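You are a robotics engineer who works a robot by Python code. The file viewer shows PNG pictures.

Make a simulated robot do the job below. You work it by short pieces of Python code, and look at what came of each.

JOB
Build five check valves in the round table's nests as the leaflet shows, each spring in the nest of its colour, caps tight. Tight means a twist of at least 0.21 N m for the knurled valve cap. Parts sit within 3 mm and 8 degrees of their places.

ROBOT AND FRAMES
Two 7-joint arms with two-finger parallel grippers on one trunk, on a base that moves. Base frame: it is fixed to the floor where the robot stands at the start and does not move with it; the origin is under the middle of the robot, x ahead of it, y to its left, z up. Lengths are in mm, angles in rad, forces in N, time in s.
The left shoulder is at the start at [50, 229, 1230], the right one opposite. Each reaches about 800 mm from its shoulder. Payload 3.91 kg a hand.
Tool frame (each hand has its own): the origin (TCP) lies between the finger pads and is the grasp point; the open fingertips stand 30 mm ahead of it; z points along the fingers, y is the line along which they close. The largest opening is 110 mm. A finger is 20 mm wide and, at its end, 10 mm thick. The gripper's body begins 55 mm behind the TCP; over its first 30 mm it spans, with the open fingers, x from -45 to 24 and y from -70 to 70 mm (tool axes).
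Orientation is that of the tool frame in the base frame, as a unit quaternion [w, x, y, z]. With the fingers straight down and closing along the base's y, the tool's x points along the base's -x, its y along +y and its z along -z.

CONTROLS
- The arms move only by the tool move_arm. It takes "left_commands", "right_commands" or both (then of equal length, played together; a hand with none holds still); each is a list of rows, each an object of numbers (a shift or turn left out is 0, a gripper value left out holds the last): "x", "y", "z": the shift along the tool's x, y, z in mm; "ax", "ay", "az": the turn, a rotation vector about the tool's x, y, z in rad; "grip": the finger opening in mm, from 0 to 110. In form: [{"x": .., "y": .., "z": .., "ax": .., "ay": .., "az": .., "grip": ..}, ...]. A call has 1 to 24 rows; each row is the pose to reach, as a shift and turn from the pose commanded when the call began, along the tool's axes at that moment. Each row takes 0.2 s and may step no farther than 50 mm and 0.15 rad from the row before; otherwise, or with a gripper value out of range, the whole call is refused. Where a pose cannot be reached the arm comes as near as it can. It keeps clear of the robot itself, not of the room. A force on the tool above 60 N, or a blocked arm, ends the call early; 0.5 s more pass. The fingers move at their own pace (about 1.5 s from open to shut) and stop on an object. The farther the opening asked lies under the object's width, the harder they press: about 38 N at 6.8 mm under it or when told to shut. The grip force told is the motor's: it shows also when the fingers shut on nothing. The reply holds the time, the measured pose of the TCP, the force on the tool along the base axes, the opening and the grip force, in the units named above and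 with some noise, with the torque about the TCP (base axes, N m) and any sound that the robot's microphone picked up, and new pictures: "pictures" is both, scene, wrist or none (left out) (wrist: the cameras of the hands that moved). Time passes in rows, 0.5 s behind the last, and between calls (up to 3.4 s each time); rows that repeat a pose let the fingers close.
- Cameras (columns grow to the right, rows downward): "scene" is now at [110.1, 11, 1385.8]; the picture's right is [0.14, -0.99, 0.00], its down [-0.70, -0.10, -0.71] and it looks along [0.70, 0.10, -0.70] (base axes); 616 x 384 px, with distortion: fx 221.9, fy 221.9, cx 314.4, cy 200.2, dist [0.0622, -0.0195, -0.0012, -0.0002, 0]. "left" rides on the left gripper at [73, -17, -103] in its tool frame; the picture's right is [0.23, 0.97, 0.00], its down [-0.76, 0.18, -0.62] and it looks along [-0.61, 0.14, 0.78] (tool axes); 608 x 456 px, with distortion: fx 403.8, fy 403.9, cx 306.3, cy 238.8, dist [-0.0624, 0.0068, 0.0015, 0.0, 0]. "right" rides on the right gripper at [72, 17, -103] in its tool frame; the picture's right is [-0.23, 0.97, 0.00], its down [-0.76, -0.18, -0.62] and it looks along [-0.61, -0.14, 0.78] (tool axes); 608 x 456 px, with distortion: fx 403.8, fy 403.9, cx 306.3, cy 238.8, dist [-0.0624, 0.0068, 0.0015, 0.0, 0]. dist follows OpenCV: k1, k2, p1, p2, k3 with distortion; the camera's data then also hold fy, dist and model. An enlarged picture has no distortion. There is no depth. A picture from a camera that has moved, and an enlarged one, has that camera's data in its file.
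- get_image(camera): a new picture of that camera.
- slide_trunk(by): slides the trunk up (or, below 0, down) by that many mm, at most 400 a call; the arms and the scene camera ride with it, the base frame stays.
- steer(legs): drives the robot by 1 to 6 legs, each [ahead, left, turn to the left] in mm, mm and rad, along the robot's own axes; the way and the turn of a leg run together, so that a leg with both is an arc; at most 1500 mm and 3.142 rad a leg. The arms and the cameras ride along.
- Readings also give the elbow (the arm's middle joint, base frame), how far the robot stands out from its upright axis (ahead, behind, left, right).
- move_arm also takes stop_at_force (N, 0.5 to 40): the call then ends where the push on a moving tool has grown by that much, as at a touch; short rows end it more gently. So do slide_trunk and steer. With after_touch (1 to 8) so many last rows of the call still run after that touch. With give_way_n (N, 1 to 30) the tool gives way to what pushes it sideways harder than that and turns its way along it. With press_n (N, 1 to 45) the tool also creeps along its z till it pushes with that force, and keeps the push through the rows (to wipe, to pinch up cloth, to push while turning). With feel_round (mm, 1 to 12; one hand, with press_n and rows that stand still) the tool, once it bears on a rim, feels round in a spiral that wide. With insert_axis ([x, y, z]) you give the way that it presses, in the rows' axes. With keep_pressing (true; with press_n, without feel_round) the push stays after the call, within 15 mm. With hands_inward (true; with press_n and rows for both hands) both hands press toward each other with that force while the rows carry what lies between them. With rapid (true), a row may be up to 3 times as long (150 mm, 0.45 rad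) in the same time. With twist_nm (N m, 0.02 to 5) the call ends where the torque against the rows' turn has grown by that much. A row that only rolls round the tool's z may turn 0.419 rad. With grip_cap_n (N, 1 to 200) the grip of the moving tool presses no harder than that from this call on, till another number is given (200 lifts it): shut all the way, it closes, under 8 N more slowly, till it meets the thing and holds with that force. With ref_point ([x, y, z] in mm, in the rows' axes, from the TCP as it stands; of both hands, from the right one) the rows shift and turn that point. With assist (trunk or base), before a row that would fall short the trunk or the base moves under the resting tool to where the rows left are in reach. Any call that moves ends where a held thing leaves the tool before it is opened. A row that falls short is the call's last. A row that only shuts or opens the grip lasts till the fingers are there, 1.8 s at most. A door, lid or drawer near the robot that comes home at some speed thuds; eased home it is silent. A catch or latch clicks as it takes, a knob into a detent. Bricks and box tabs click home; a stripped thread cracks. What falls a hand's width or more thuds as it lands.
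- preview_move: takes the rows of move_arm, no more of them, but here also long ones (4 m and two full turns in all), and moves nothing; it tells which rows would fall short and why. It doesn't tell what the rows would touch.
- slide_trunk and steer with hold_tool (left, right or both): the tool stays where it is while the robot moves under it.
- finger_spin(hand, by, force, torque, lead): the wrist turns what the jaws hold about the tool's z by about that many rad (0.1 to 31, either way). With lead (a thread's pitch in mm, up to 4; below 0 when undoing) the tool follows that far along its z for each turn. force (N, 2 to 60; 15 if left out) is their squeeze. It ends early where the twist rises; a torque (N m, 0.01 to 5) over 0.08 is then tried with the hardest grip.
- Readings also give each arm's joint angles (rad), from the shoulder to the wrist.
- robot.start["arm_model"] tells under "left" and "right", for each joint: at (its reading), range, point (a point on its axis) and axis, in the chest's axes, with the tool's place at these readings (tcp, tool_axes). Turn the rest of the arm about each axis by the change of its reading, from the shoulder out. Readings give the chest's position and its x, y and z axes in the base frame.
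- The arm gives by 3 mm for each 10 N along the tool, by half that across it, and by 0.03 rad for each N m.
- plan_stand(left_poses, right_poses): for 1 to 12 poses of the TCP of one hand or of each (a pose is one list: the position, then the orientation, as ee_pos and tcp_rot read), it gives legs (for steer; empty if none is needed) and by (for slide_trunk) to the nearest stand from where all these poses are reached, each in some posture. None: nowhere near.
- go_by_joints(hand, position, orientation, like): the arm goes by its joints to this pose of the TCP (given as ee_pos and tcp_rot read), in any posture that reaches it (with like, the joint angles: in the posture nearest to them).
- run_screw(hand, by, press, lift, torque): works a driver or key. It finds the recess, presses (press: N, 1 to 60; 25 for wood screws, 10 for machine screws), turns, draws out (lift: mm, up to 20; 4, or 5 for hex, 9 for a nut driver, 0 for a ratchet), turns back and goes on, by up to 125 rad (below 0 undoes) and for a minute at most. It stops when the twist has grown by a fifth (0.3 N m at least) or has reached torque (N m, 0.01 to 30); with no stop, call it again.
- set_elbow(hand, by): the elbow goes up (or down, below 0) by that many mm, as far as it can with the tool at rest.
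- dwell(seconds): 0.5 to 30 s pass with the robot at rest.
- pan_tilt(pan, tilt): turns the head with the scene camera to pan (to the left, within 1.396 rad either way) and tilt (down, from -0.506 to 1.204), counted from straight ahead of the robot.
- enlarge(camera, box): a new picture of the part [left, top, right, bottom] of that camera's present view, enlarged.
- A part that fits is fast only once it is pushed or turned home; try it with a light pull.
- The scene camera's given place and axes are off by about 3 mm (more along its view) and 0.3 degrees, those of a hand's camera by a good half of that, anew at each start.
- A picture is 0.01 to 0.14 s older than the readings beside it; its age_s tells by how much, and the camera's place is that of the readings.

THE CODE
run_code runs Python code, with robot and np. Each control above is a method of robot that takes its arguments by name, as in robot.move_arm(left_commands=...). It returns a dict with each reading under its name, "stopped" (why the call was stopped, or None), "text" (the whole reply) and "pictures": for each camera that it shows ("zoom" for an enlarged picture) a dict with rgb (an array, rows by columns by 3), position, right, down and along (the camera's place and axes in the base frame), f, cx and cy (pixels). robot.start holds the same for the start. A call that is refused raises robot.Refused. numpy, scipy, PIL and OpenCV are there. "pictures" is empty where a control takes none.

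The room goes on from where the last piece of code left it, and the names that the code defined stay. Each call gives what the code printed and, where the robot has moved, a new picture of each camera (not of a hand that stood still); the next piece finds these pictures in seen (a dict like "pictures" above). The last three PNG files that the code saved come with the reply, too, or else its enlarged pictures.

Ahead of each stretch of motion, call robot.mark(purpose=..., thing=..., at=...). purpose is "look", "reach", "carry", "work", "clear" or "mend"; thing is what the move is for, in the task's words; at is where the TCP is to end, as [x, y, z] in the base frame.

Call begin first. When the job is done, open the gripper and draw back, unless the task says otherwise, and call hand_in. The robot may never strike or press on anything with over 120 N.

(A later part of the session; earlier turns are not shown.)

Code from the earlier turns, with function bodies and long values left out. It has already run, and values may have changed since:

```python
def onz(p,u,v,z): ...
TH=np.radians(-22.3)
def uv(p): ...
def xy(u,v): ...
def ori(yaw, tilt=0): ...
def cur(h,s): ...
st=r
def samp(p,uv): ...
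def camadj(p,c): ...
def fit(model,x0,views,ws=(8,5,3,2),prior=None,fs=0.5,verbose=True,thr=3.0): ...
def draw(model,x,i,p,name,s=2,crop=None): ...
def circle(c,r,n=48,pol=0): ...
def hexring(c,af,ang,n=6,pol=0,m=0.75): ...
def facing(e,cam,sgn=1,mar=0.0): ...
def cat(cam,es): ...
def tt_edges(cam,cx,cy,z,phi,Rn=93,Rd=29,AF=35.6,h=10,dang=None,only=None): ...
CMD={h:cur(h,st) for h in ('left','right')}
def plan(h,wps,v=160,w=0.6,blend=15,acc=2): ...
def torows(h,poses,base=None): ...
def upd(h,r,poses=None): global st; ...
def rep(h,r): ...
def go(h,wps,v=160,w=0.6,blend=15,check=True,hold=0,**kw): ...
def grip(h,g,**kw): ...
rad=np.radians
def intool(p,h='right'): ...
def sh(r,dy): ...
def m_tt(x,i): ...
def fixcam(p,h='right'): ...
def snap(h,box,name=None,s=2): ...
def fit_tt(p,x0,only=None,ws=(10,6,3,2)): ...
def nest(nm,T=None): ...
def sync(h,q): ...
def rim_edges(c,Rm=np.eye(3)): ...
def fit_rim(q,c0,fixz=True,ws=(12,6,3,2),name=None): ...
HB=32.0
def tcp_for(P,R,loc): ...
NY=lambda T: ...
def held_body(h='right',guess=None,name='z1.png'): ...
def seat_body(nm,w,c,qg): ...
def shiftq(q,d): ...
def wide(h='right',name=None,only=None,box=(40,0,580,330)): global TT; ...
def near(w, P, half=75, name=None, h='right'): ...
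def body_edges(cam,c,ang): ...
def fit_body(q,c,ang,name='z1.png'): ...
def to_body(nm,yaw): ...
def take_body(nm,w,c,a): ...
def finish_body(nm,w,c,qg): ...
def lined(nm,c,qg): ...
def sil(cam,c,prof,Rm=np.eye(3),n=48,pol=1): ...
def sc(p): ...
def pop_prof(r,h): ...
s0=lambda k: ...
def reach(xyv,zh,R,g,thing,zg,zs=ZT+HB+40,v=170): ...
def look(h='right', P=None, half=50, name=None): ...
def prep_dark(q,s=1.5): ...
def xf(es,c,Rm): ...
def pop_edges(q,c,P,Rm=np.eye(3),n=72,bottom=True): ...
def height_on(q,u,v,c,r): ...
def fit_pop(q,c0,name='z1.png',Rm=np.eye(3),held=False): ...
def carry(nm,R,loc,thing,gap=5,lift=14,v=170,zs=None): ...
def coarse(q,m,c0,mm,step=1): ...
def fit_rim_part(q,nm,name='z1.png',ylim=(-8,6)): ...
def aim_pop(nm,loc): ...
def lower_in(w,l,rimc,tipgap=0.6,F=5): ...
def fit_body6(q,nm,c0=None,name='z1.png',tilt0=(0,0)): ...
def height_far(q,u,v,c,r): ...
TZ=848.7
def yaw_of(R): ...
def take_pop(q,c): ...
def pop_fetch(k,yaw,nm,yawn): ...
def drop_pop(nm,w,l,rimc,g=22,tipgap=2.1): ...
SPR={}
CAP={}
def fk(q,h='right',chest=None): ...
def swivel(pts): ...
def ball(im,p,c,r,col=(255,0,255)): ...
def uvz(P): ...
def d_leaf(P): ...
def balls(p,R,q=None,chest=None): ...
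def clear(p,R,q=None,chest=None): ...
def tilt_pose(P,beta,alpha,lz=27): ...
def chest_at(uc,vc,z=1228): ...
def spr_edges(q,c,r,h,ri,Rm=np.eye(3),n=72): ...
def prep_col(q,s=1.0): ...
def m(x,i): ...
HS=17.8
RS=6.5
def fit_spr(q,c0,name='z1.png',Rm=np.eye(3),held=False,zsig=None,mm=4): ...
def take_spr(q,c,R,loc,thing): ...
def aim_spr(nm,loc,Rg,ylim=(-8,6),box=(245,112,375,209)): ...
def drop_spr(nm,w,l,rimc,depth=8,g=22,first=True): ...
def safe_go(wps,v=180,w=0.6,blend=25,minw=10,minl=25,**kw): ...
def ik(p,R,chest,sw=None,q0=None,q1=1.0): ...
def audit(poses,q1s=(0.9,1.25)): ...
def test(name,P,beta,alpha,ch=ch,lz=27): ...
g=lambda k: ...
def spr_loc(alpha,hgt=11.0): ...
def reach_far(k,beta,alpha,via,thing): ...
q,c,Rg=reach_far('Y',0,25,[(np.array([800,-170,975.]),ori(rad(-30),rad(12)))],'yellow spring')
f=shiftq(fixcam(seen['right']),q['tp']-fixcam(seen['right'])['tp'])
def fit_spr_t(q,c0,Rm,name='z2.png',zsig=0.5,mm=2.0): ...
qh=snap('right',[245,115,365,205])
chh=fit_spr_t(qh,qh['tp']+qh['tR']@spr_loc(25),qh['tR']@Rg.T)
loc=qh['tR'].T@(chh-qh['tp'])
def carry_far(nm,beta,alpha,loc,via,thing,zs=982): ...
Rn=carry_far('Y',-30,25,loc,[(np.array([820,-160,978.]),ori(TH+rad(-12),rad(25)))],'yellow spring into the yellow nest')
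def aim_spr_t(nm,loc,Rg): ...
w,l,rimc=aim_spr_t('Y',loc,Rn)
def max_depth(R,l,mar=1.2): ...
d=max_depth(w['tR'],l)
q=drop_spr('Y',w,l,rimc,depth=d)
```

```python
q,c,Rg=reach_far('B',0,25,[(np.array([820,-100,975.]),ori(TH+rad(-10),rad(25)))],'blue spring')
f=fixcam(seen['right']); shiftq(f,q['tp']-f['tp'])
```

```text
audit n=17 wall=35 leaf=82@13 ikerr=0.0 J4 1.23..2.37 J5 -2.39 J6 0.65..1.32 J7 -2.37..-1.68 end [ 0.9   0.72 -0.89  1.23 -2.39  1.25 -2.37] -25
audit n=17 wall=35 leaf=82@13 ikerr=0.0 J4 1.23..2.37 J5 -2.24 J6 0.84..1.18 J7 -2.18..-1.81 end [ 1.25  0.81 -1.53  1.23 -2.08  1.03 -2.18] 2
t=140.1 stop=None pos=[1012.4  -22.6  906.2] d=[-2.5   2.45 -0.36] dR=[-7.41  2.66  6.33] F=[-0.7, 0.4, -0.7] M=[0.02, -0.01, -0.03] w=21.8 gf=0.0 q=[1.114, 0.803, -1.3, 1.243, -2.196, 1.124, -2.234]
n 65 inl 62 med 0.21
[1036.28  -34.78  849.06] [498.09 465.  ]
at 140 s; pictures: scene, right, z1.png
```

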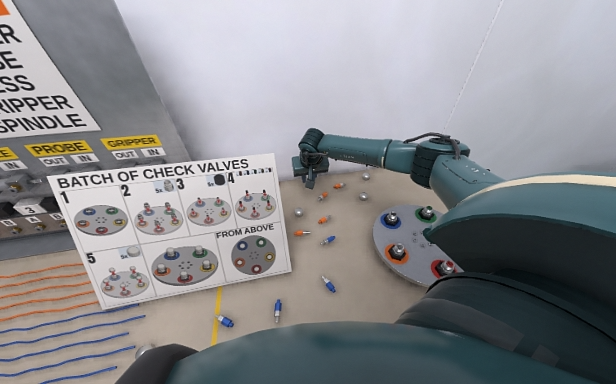

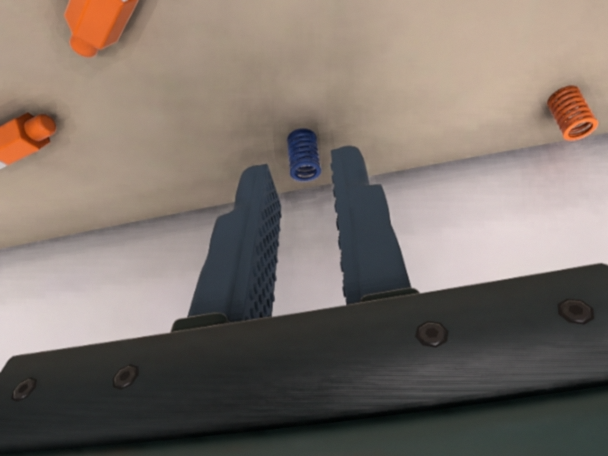

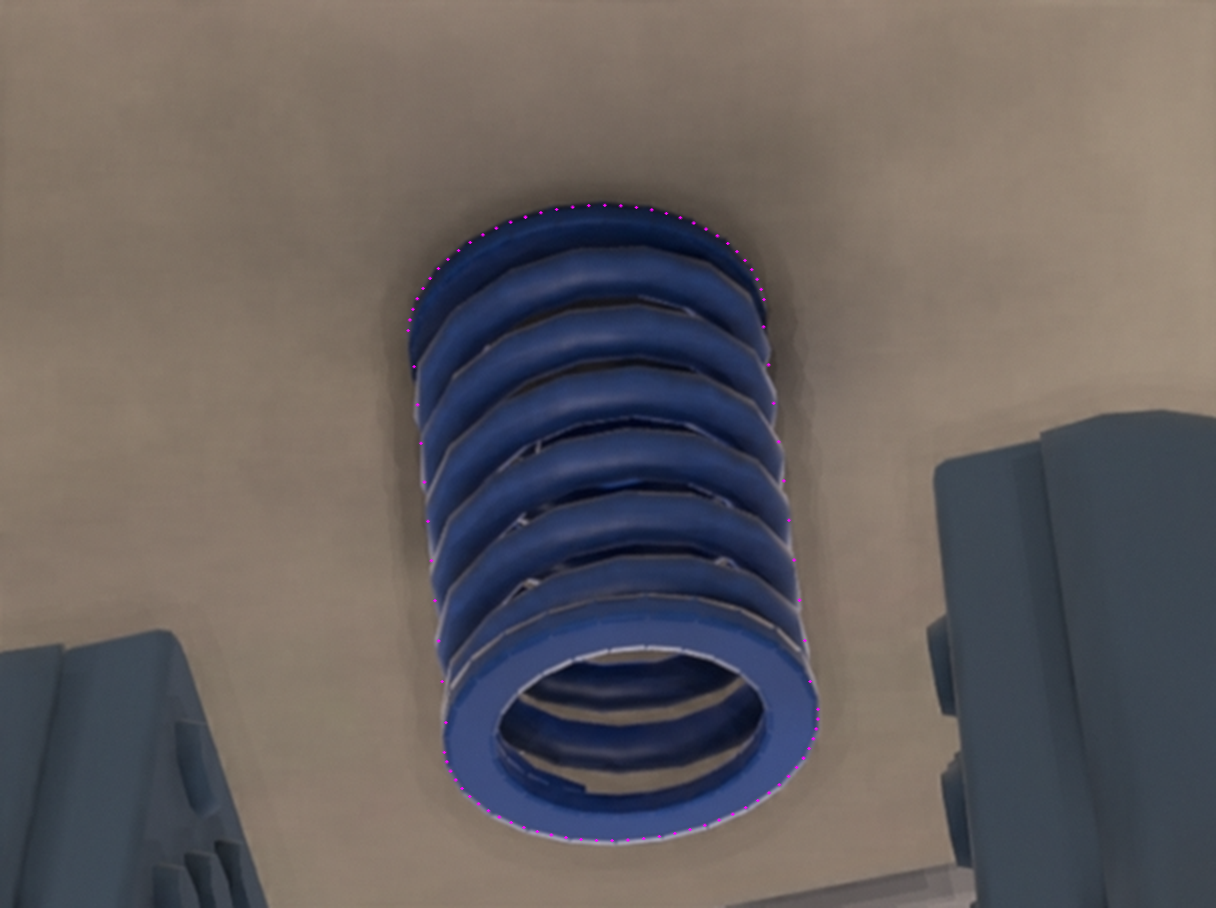

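```python
SPR['O']=onz(f,580,128,TZ+HS); print(SPR['O'],uv(SPR['O']),uv(onz(f,600,133,TZ)))
def take_spr_t(q,c,R,loc,thing):
    sync('right',q); b=tcp_for(c,R,loc)
    robot.mark(purpose='reach',thing=thing,at=list(b))
    r=go('right',[(b-R[:,2]*9,R),(b,)],v=25,blend=3,stop_at_force=6); assert not r['stopped']
    r=grip('right',9.5); assert 10.5<r['right_grip_width']<13.6
    qh=snap('right',[245,115,365,205]); chh=fit_spr_t(qh,qh['tp']+qh['tR']@loc,qh['tR']@R.T,'z3.png'); l=qh['tR'].T@(chh-qh['tp']); print('in tool',l)
    assert np.linalg.norm(l-loc)<2.5
    return l
loc=take_spr_t(q,c,Rg,spr_loc(25),'blue spring')
Rn=carry_far('B',-20,25,loc,[(np.array([860,-80,975.]),ori(TH+rad(-10),rad(25)))],'blue spring into the blue nest',zs=978)
w,l,rimc=aim_spr_t('B',loc,Rn)
```

```text
[1122.48   18.05  866.5 ] [557.79 546.59] [600.69 555.44]
t=141.7 stop=None pos=[1025.2  -30.1  887.7] d=[-0.27  0.09 -1.09] dR=[ 2.13 -1.65  6.25] F=[0.4, -0.6, 0.4] M=[-0.03, -0.01, 0.04] w=21.8 gf=0.1 q=[1.1, 0.754, -1.3, 1.127, -2.183, 1.061, -2.285]
t=142.4 stop=None pos=[1024.9  -28.5  888.9] d=[-0.57  1.69  0.11] dR=[ 6.5   1.47 -1.16] F=[0.3, 0.4, 0.1] M=[-0.02, 0.02, 0.03] w=11.7 gf=13.5 q=[1.103, 0.749, -1.3, 1.121, -2.178, 1.068, -2.285]
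n 41 inl 40 med 0.29
in tool [ 6.65 -0.18 40.19]
audit n=13 wall=25 leaf=92@3 ikerr=0.0 J4 1.15..2.35 J5 -2.41 J6 1.11..1.32 J7 -2.41..-1.59 end [ 0.9   1.79 -1.35  2.34 -2.27  1.11 -1.59] 19
audit n=13 wall=25 leaf=92@3 ikerr=0.0 J4 1.15..2.35 J5 -2.27 J6 0.99..1.23 J7 -2.21..-1.64 end [ 1.25  1.79 -1.66  2.34 -2.27  1.17 -1.64] 14
t=145.4 stop=None pos=[ 711.6 -104.9  965.1] d=[-0.89 -0.09 -1.43] dR=[ 4.8  -4.02  2.23] F=[0.0, 0.7, -0.3] M=[-0.01, 0.01, 0.0] w=11.6 gf=13.6 q=[0.887, 1.792, -1.344, 2.34, -2.265, 1.1, -1.583]
n 147 inl 145 med 0.2
shift [ 1.35  0.28 -1.29] phi 13.59 tp [ 712.87 -103.39  965.26] vs cmd [ 0.38  1.42 -1.27]
n 81 inl 71 med 0.41
n 42 inl 35 med 0.3
rim-nest [ 0.05  0.41 32.  ] in tool [ 6.53 -0.13 40.34] err [-0.55 -1.1  -3.13]
at 145 s; pictures: scene, right, z3.png, z1.png, z2.png
```

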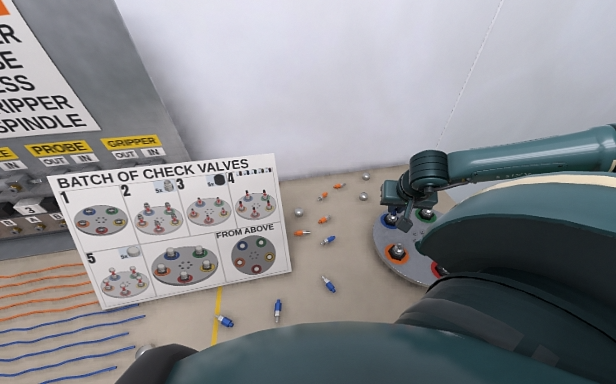

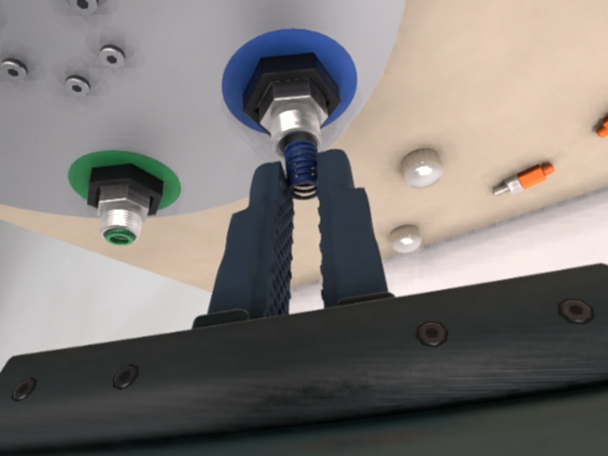

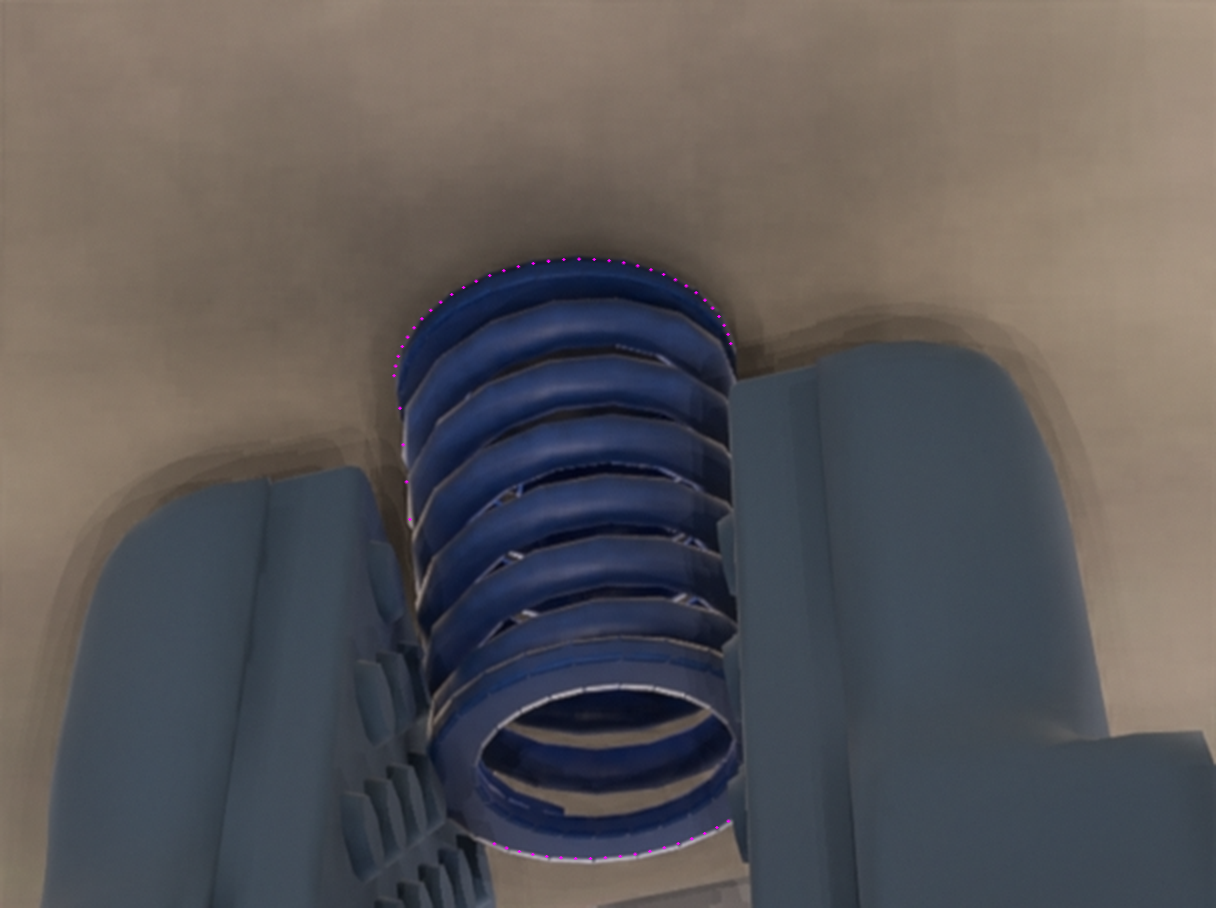

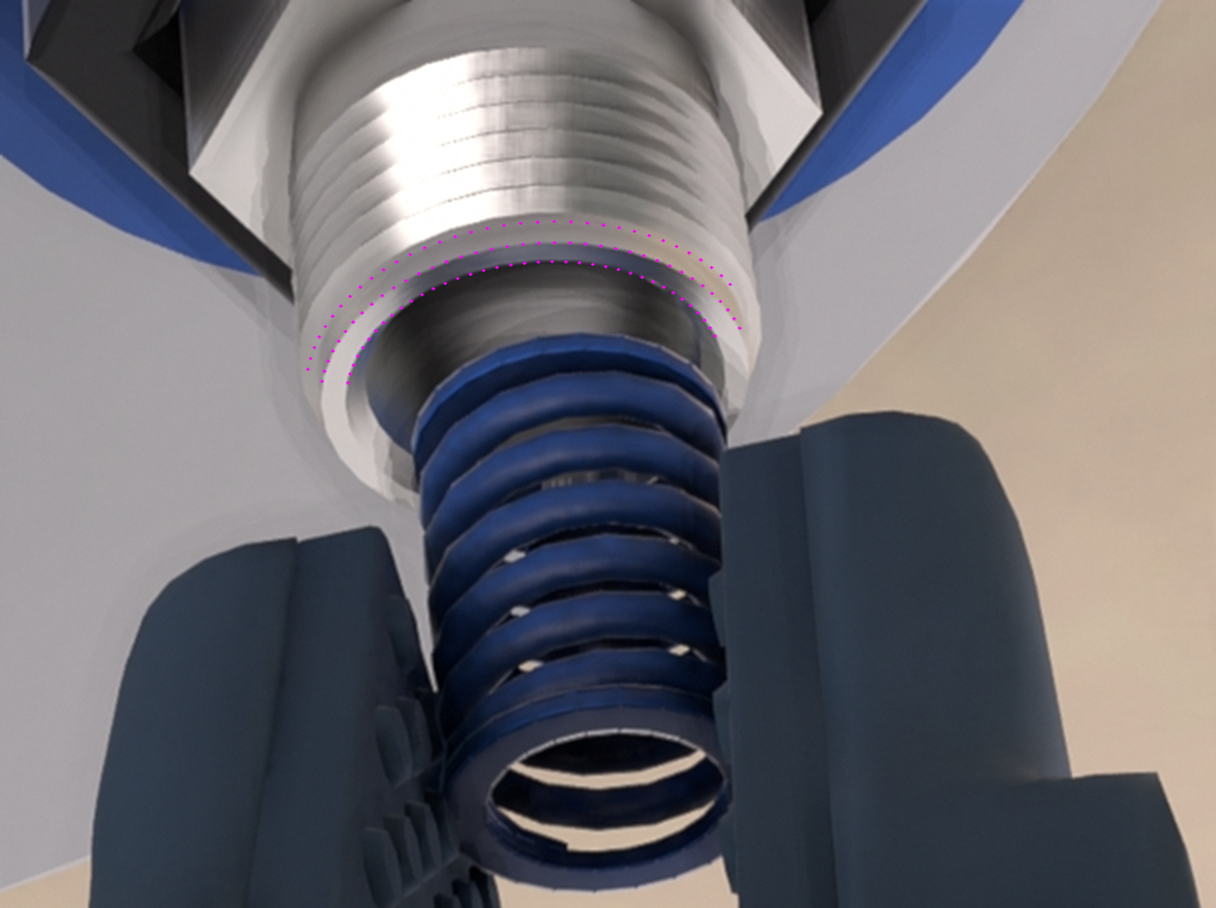

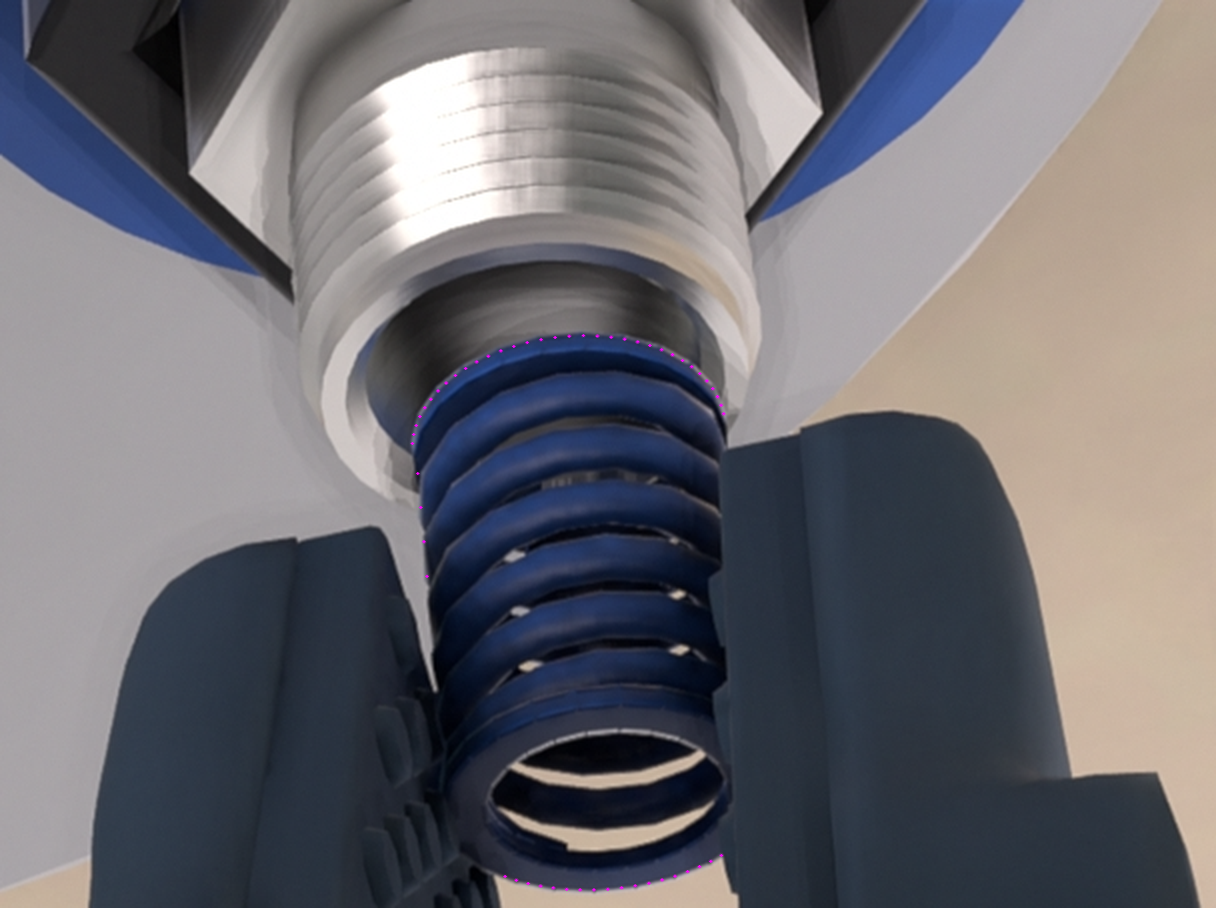

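```python
SPR['O']=np.array([1081.3,66.2,TZ+HS])
d=max_depth(w['tR'],l); print(d)
q=drop_spr('B',w,l,rimc,depth=d)
def P3(u,v,z): return np.r_[xy(u,v),z]
for beta,alpha in [(5,30),(10,32),(10,35)]:
    R=ori(TH+rad(beta),rad(alpha)); b=tcp_for(np.r_[SPR['O'][:2],TZ],R,spr_loc(alpha)); t=b-R[:,2]*20; p=CMD['right'][0]
    print(beta,alpha,uvz(b),uvz(t))
    audit(plan('right',[(p+[0,0,18],None,None,80),(P3(440,430,965),R),(P3(466,520,925),R),(t,None,None,70),(b,)],190,0.6,25))
```

```text
5.6011244378194895
t=146.9 stop=None pos=[ 711.8 -104.2  956.1] d=[-0.51  0.29 -0.43] dR=[ 1.46 -0.62  2.48] F=[-0.5, -0.6, -0.2] M=[-0.03, -0.02, 0.02] w=11.6 gf=13.7 q=[0.871, 1.78, -1.361, 2.332, -2.297, 1.084, -1.562]
n 150 inl 142 med 0.22
shift [ 0.81  2.18 -0.71] phi 13.57 tp [ 711.99 -103.45  956.08] vs cmd [-0.32  1.04 -0.46]
n 31 inl 21 med 0.33
err [ 0.6  -0.17  6.07]
t=147.5 stop=None pos=[ 711.7 -104.1  956. ] d=[-0.29 -0.65 -0.08] dR=[ 1.76 -1.94  3.13] F=[-0.9, 0.3, -0.1] M=[-0.01, -0.03, -0.02] w=21.8 gf=0.1 q=[0.871, 1.778, -1.363, 2.332, -2.297, 1.084, -1.562]
n 149 inl 137 med 0.22
shift [ 0.86  2.23 -0.69] phi 13.6 tp [ 711.93 -103.29  955.98] vs cmd [-0.06  0.16 -0.09]
5 30 [[487.26 574.42 887.3 ]] [[477.3  573.55 904.62]]
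audit n=17 wall=18 leaf=33@15 ikerr=0.0 J4 1.01..2.34 J5 -2.67 J6 1.10..1.27 J7 -2.42..-1.58 end [ 0.9   0.4  -0.78  1.01 -2.67  1.19 -2.42] -40
audit n=17 wall=18 leaf=35@15 ikerr=0.0 J4 1.01..2.34 J5 -2.28 J6 0.95..1.19 J7 -2.16..-1.63 end [ 1.25  0.53 -1.58  1.01 -2.18  0.95 -2.12] 1
10 32 [[486.47 573.03 886.78]] [[476.03 571.19 903.75]]
audit n=17 wall=16 leaf=39@15 ikerr=0.0 J4 1.07..2.34 J5 -2.60 J6 1.10..1.19 J7 -2.46..-1.58 end [ 0.9   0.46 -0.86  1.07 -2.6   1.12 -2.46] -35
audit n=17 wall=16 leaf=40@14 ikerr=0.0 J4 1.07..2.34 J5 -2.28 J6 0.89..1.18 J7 -2.23..-1.63 end [ 1.25  0.57 -1.6   1.07 -2.19  0.89 -2.17] 2
10 35 [[485.09 572.78 885.95]] [[473.8  570.79 902.34]]
audit n=17 wall=16 leaf=35@14 ikerr=0.0 J4 1.11..2.34 J5 -2.61 J6 1.07..1.16 J7 -2.38..-1.58 end [ 0.9   0.5  -0.93  1.11 -2.61  1.07 -2.38] -31
audit n=17 wall=16 leaf=35@14 ikerr=0.0 J4 1.11..2.34 J5 -2.30 J6 0.86..1.18 J7 -2.17..-1.63 end [ 1.25  0.59 -1.64  1.11 -2.27  0.86 -2.08] 4
at 148 s; pictures: scene, right, z2.png, z1.png
```

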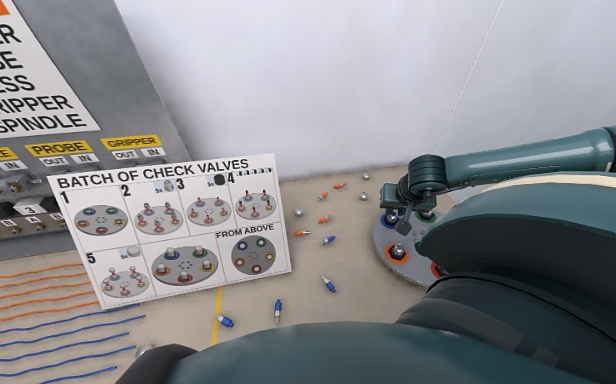

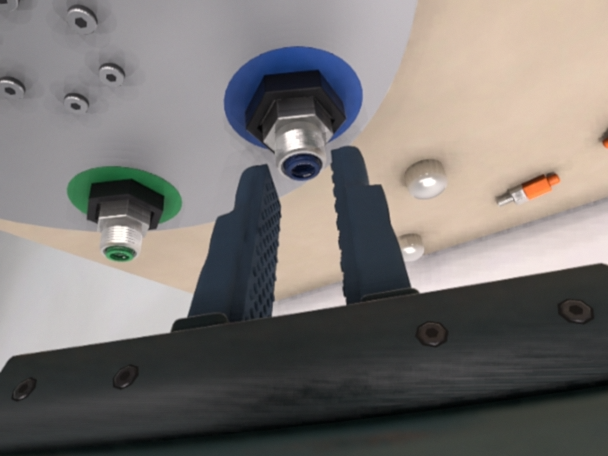

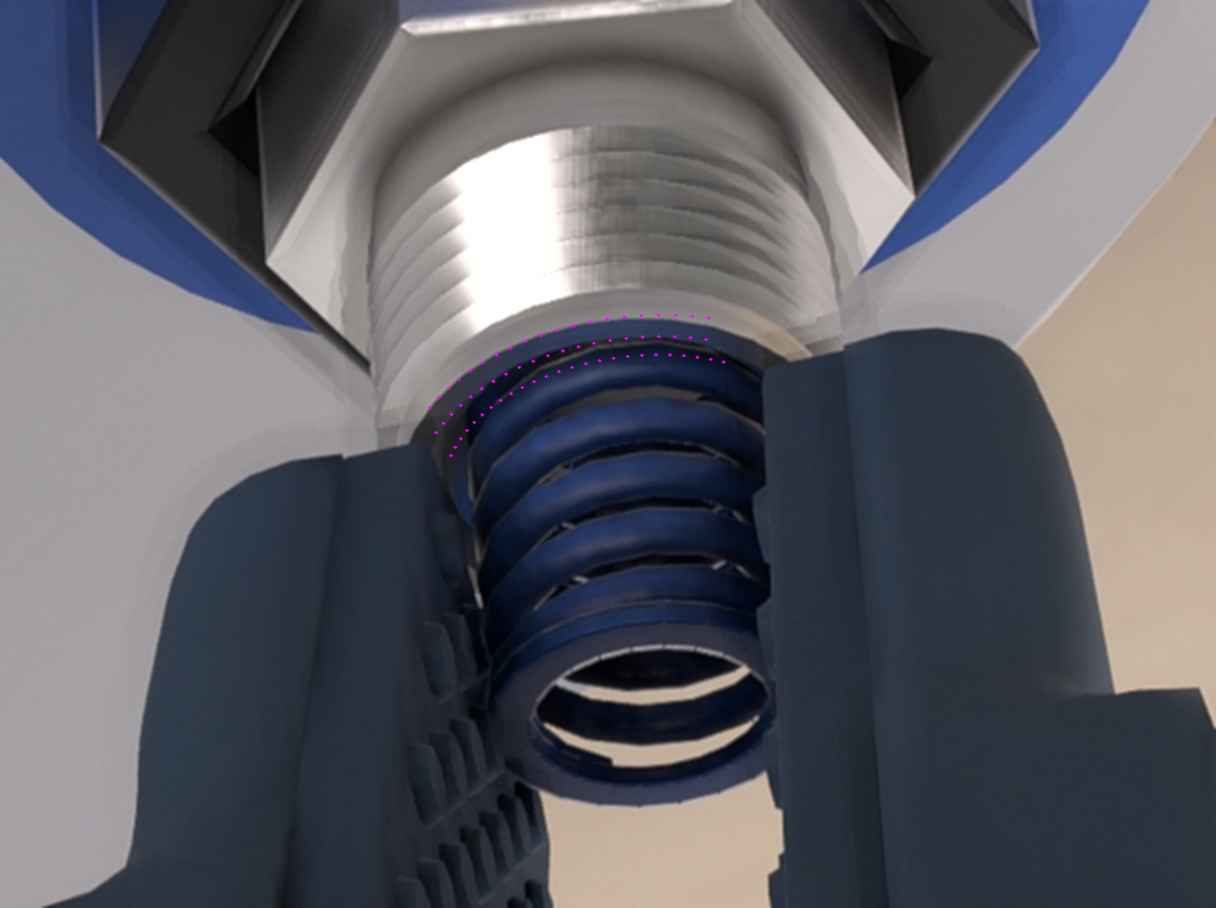

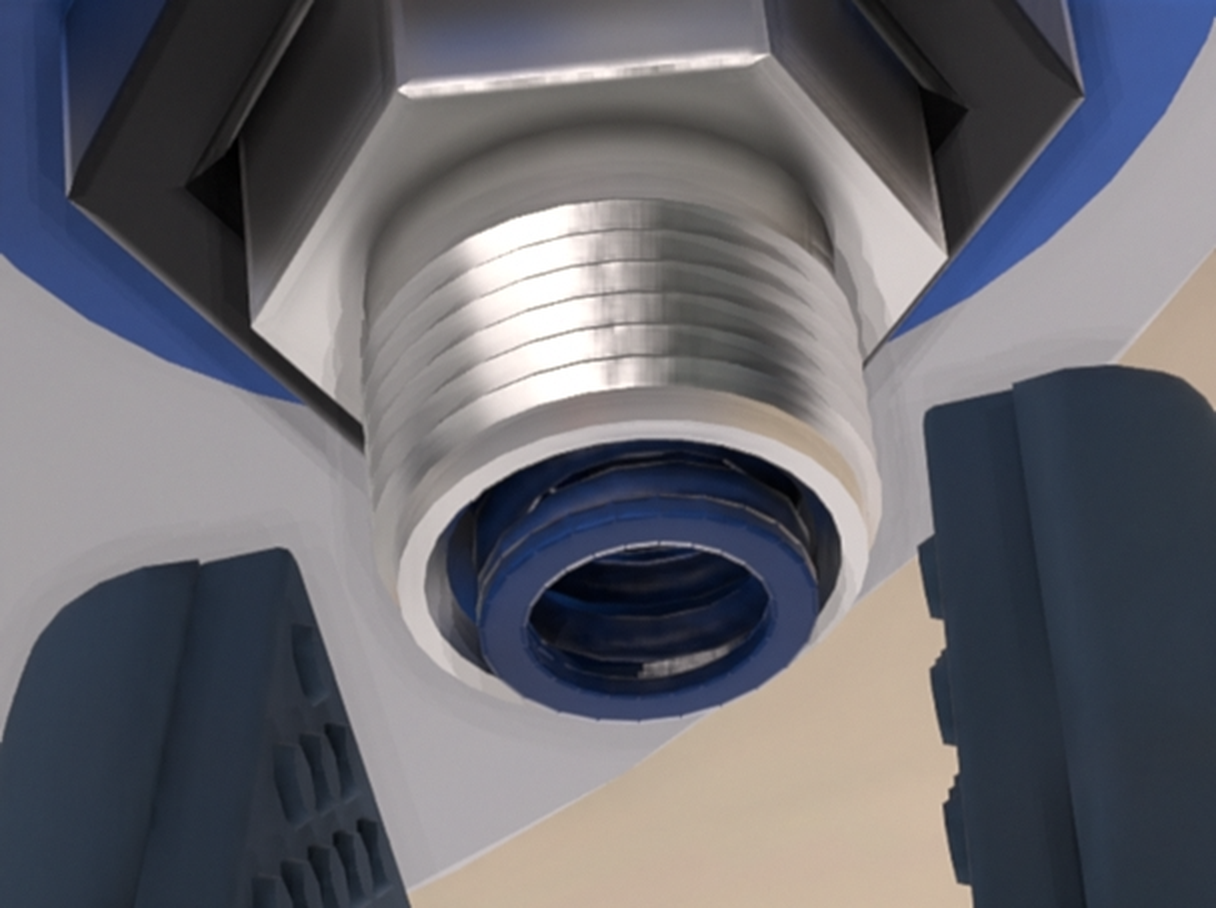

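```python
Rg=ori(TH+rad(9),rad(30)); b=tcp_for(np.r_[SPR['O'][:2],TZ],Rg,spr_loc(30)); t=b-Rg[:,2]*20; p=CMD['right'][0]
robot.mark(purpose='reach',thing='orange spring',at=list(b))
safe_go([(p+[0,0,18],None,None,80),(P3(440,430,962),Rg),(P3(468,520,922),Rg,None,130),(t,None,None,60)],v=190)
q=look(P=np.r_[SPR['O'][:2],TZ+9]); c=fit_spr(q,np.r_[SPR['O'][:2],TZ],zsig=0.5,mm=6); print(c,uv(c))
print(clear(*cur('right',st),st['right_joint angles'],st['chest position']))
snap('scene',[235,110,375,230],'z2.png');
```

```text
audit n=18 wall=26 leaf=36@17 ikerr=0.0 J4 1.13..2.34 J5 -2.59 J6 1.10..1.22 J7 -2.45..-1.58 end [ 0.9   0.47 -0.82  1.13 -2.59  1.22 -2.45] -37
audit n=18 wall=26 leaf=38@17 ikerr=0.0 J4 1.13..2.34 J5 -2.28 J6 0.99..1.18 J7 -2.24..-1.63 end [ 1.25  0.6  -1.53  1.13 -2.19  0.99 -2.18] -1
t=151.6 stop=None pos=[1058.2   71.1  905.5] d=[ 0.42 -0.81  0.88] dR=[0.23 6.26 1.58] F=[0.7, 0.6, 0.1] M=[0.01, -0.04, -0.02] w=21.8 gf=0.1 q=[1.133, 0.581, -1.311, 1.127, -2.302, 1.066, -2.257]
n 72 inl 64 med 0.32
[1084.14   67.64  848.61] [503.5  577.92]
(np.float64(25.147763910216952), np.float64(39.62913968985845))
at 152 s; pictures: scene, right, z1.png, z2.png
```

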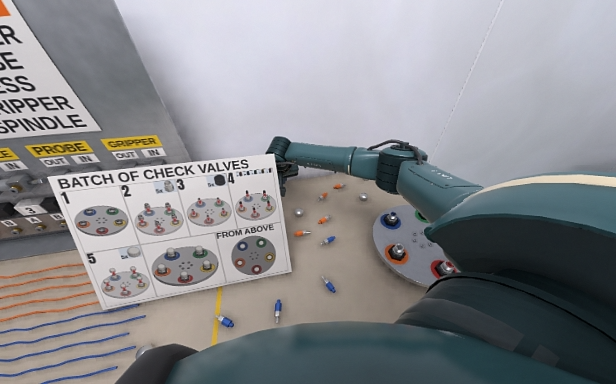

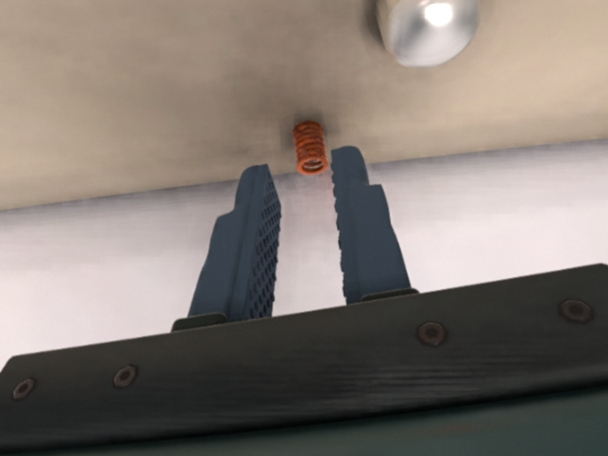

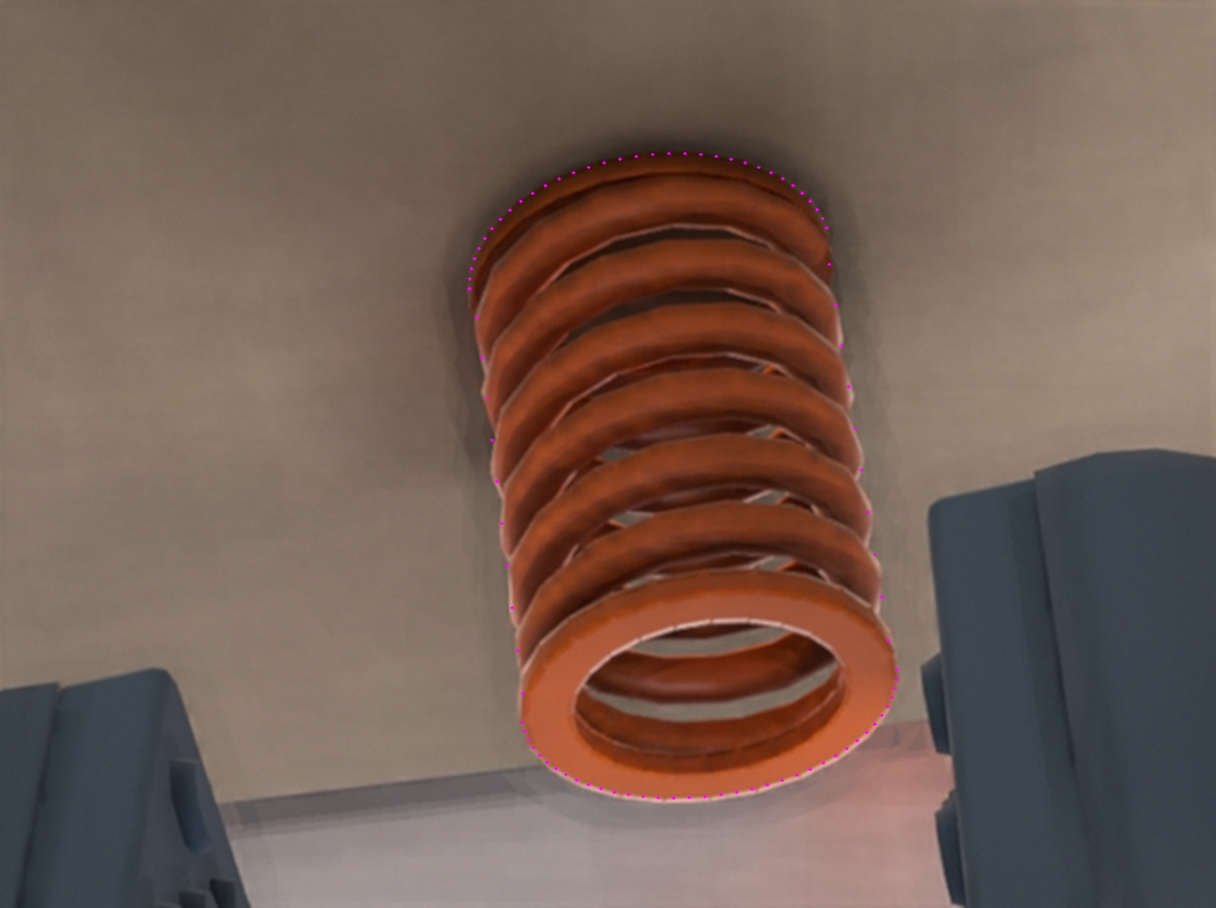

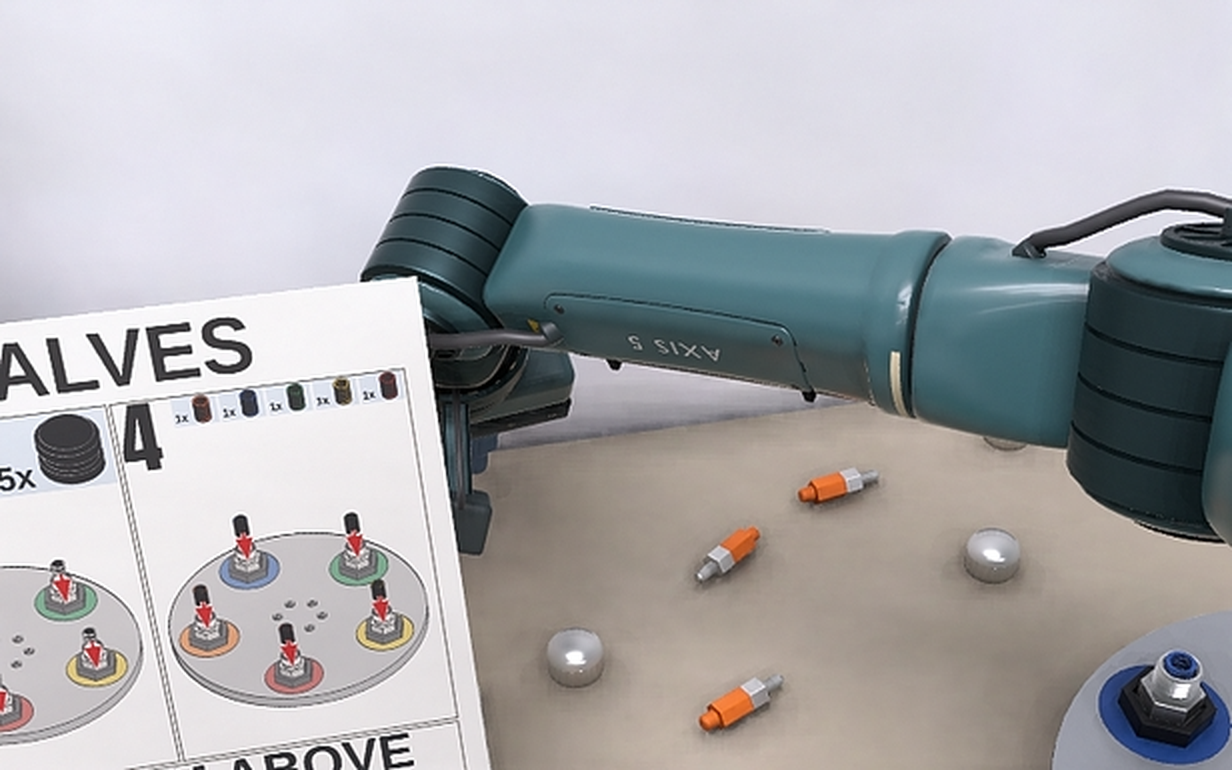

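```python
f=fixcam(seen['right']); shiftq(f,q['tp']-f['tp']); print('wall',uv(onz(f,590,141,TZ)),uv(onz(f,20,208,TZ)))
CAP1VIEW=near(q,np.r_[CAP['c1'][:2],TZ+12],80)
loc=take_spr_t(q,c,Rg,spr_loc(30),'orange spring')
a=rad(30)
Rn=carry_far('O',-105,30,loc,[(P3(468,490,935),Rg,None,130),(P3(410,390,978),ori(TH+rad(-15),a)),(P3(260,320,982),ori(TH+rad(-70),a))],'orange spring into the orange nest',zs=980)
w,l,rimc=aim_spr_t('O',loc,Rn)
```

```text
wall [536.42 725.84] [536.36 427.37]
t=153.1 stop=None pos=[1069.    72.6  887.5] d=[-1.35  1.55  0.29] dR=[-3.16 -1.65  3.  ] F=[0.5, 0.2, -0.4] M=[-0.01, -0.02, 0.01] w=21.8 gf=0.1 q=[1.124, 0.52, -1.318, 1.004, -2.304, 1.004, -2.295]
t=153.9 stop=None pos=[1069.1   72.8  887.8] d=[-1.25  1.75  0.59] dR=[-3.38 -3.57  3.06] F=[-0.2, 0.5, -0.6] M=[0.03, 0.0, 0.01] w=12.3 gf=13.6 q=[1.126, 0.52, -1.318, 1.005, -2.304, 1.005, -2.295]
n 42 inl 37 med 0.27
in tool [ 7.48 -0.03 40.19]
audit n=25 wall=16 leaf=36@1 ikerr=0.0 J4 1.03..2.33 J5 -2.63 J6 1.18..1.98 J7 -2.50..0.04 end [ 0.9   1.38 -1.26  2.33 -1.88  1.93  0.04] 2
audit n=25 wall=16 leaf=38@1 ikerr=0.0 J4 1.03..2.33 J5 -2.27 J6 0.94..1.91 J7 -2.22..0.06 end [ 1.25  1.38 -1.63  2.33 -1.85  1.86  0.06] 6
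t=159.8 stop=None pos=[644.8 -30.  964.3] d=[-1.46  1.29 -1.55] dR=[ 0.35 -2.08 -1.37] F=[1.2, -0.4, -0.1] M=[-0.01, 0.01, 0.0] w=12.3 gf=14.3 q=[0.81, 1.372, -1.162, 2.33, -1.892, 1.944, 0.04]
n 279 inl 256 med 0.32
shift [ 0.7   1.04 -0.58] phi 13.55 tp [646.27 -29.83 964.74] vs cmd [ 0.02  1.46 -1.11]
n 82 inl 73 med 0.46
n 45 inl 34 med 0.35
rim-nest [-0.03 -0.7  32.  ] in tool [ 7.62  0.04 40.15] err [-0.18 -2.22 -3.35]
at 160 s; pictures: scene, right, z3.png, z1.png, z2.png
```

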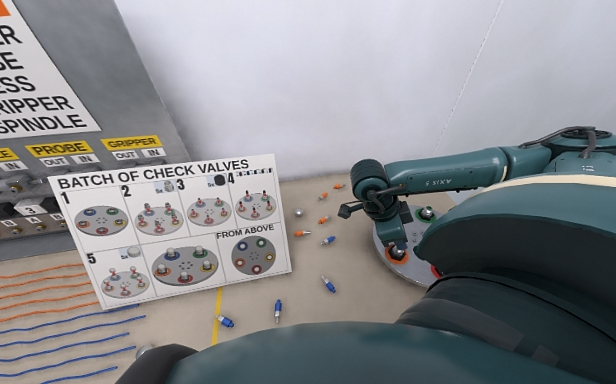

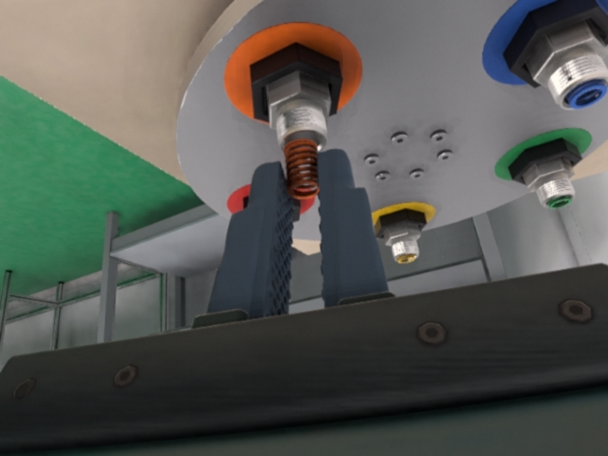

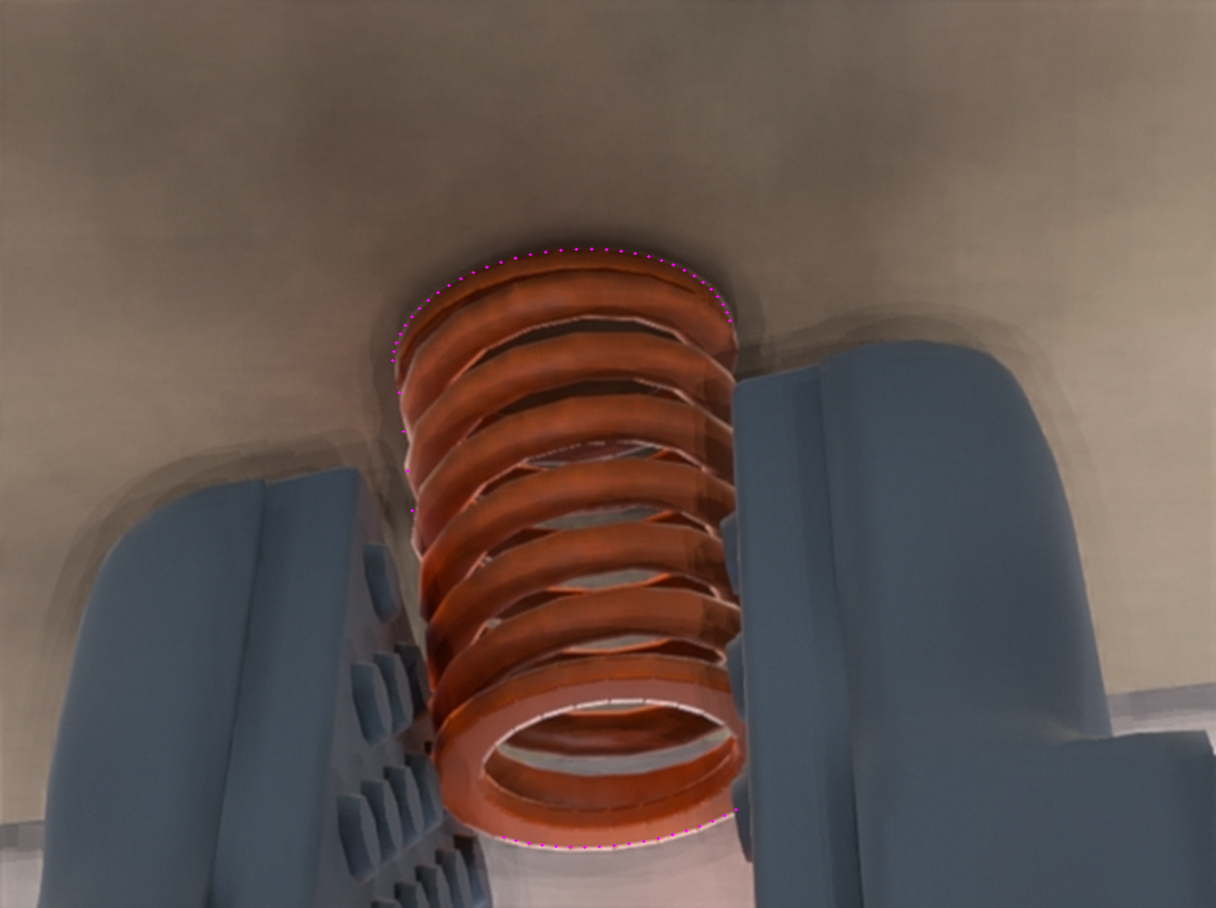

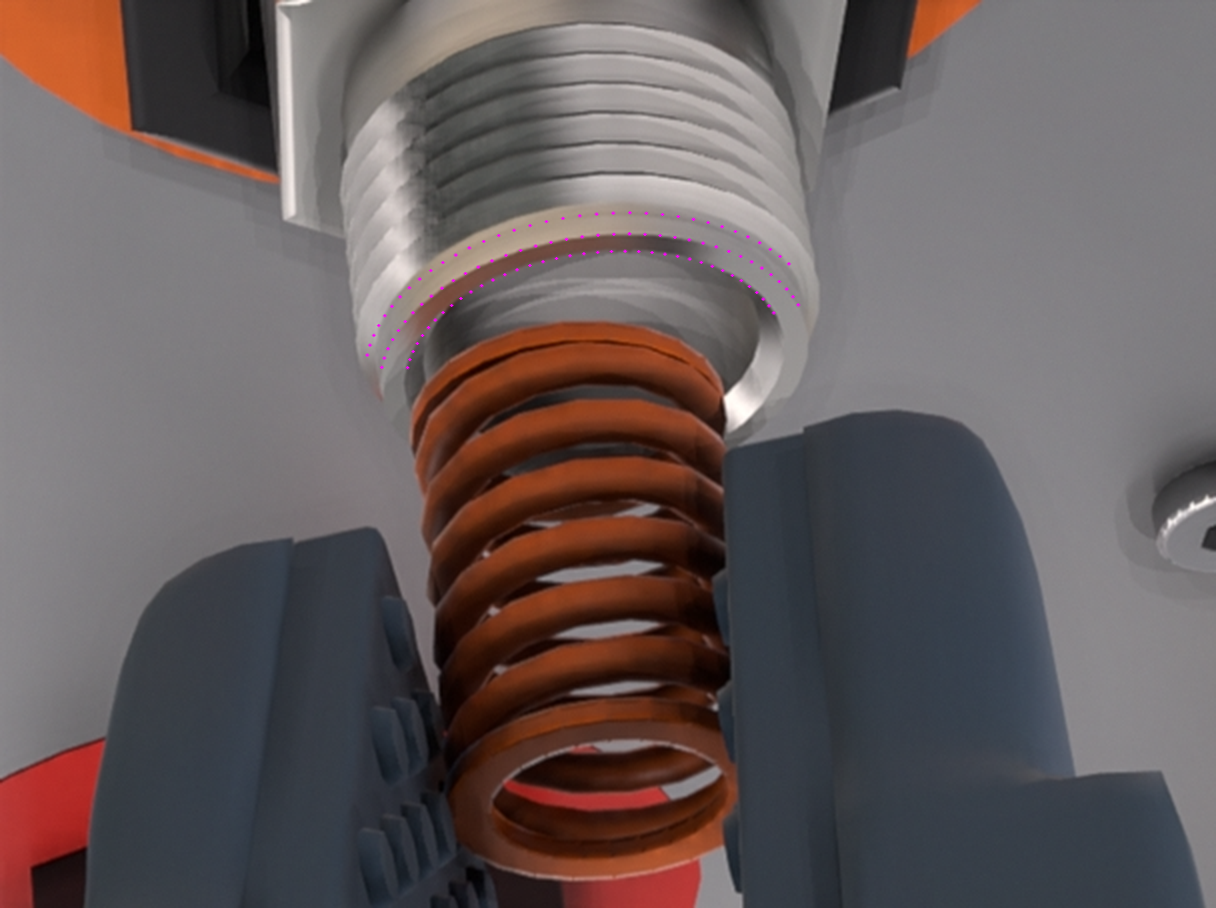

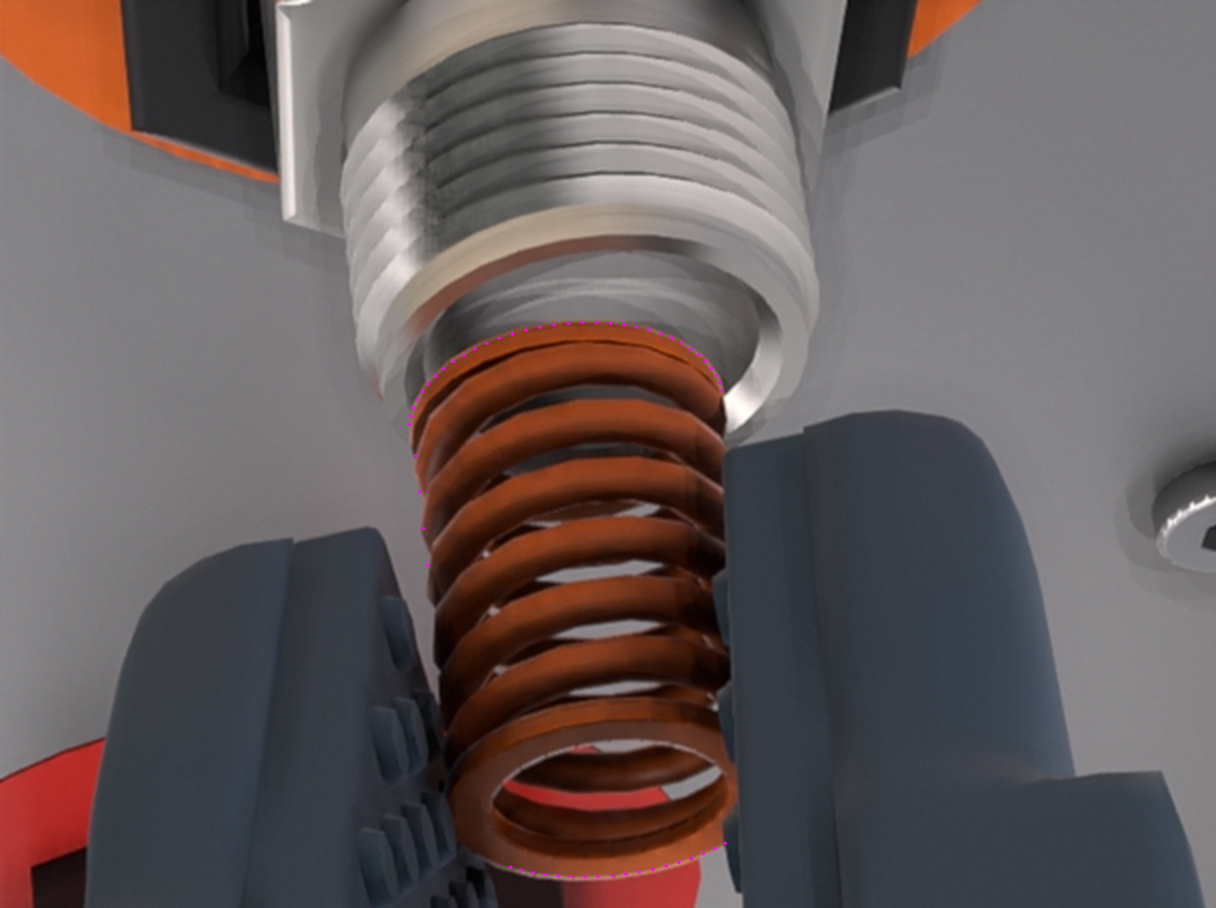

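```python
rimc=nest('O')+[0.1,-0.58,HB]
d=max_depth(w['tR'],l); print(d)
q=drop_spr('O',w,l,rimc,depth=d)
```

```text
5.348982163687745
t=161.3 stop=None pos=[644.7 -33.4 956.7] d=[-1.52 -1.48  0.66] dR=[1.87 0.91 2.51] F=[0.7, 0.1, 0.1] M=[0.03, 0.02, -0.01] w=12.3 gf=14.4 q=[0.792, 1.37, -1.176, 2.314, -1.918, 1.922, 0.03]
n 276 inl 259 med 0.32
shift [0.45 0.65 0.46] phi 13.61 tp [646.41 -32.36 956.06] vs cmd [ 0.19 -0.44  0.02]
n 49 inl 40 med 0.41
err [-0.27  0.41  5.32]
t=161.9 stop=None pos=[644.8 -33.4 956.6] d=[-1.61 -1.04  0.54] dR=[2.7  0.6  1.53] F=[-0.5, 0.2, 0.1] M=[-0.05, 0.03, 0.03] w=22.5 gf=0.1 q=[0.792, 1.37, -1.176, 2.314, -1.918, 1.922, 0.03]
n 266 inl 245 med 0.3
shift [0.49 0.73 0.31] phi 13.58 tp [646.46 -32.39 955.9 ] vs cmd [ 0.05 -0.03 -0.16]
at 162 s; pictures: scene, right, z2.png, z1.png
```

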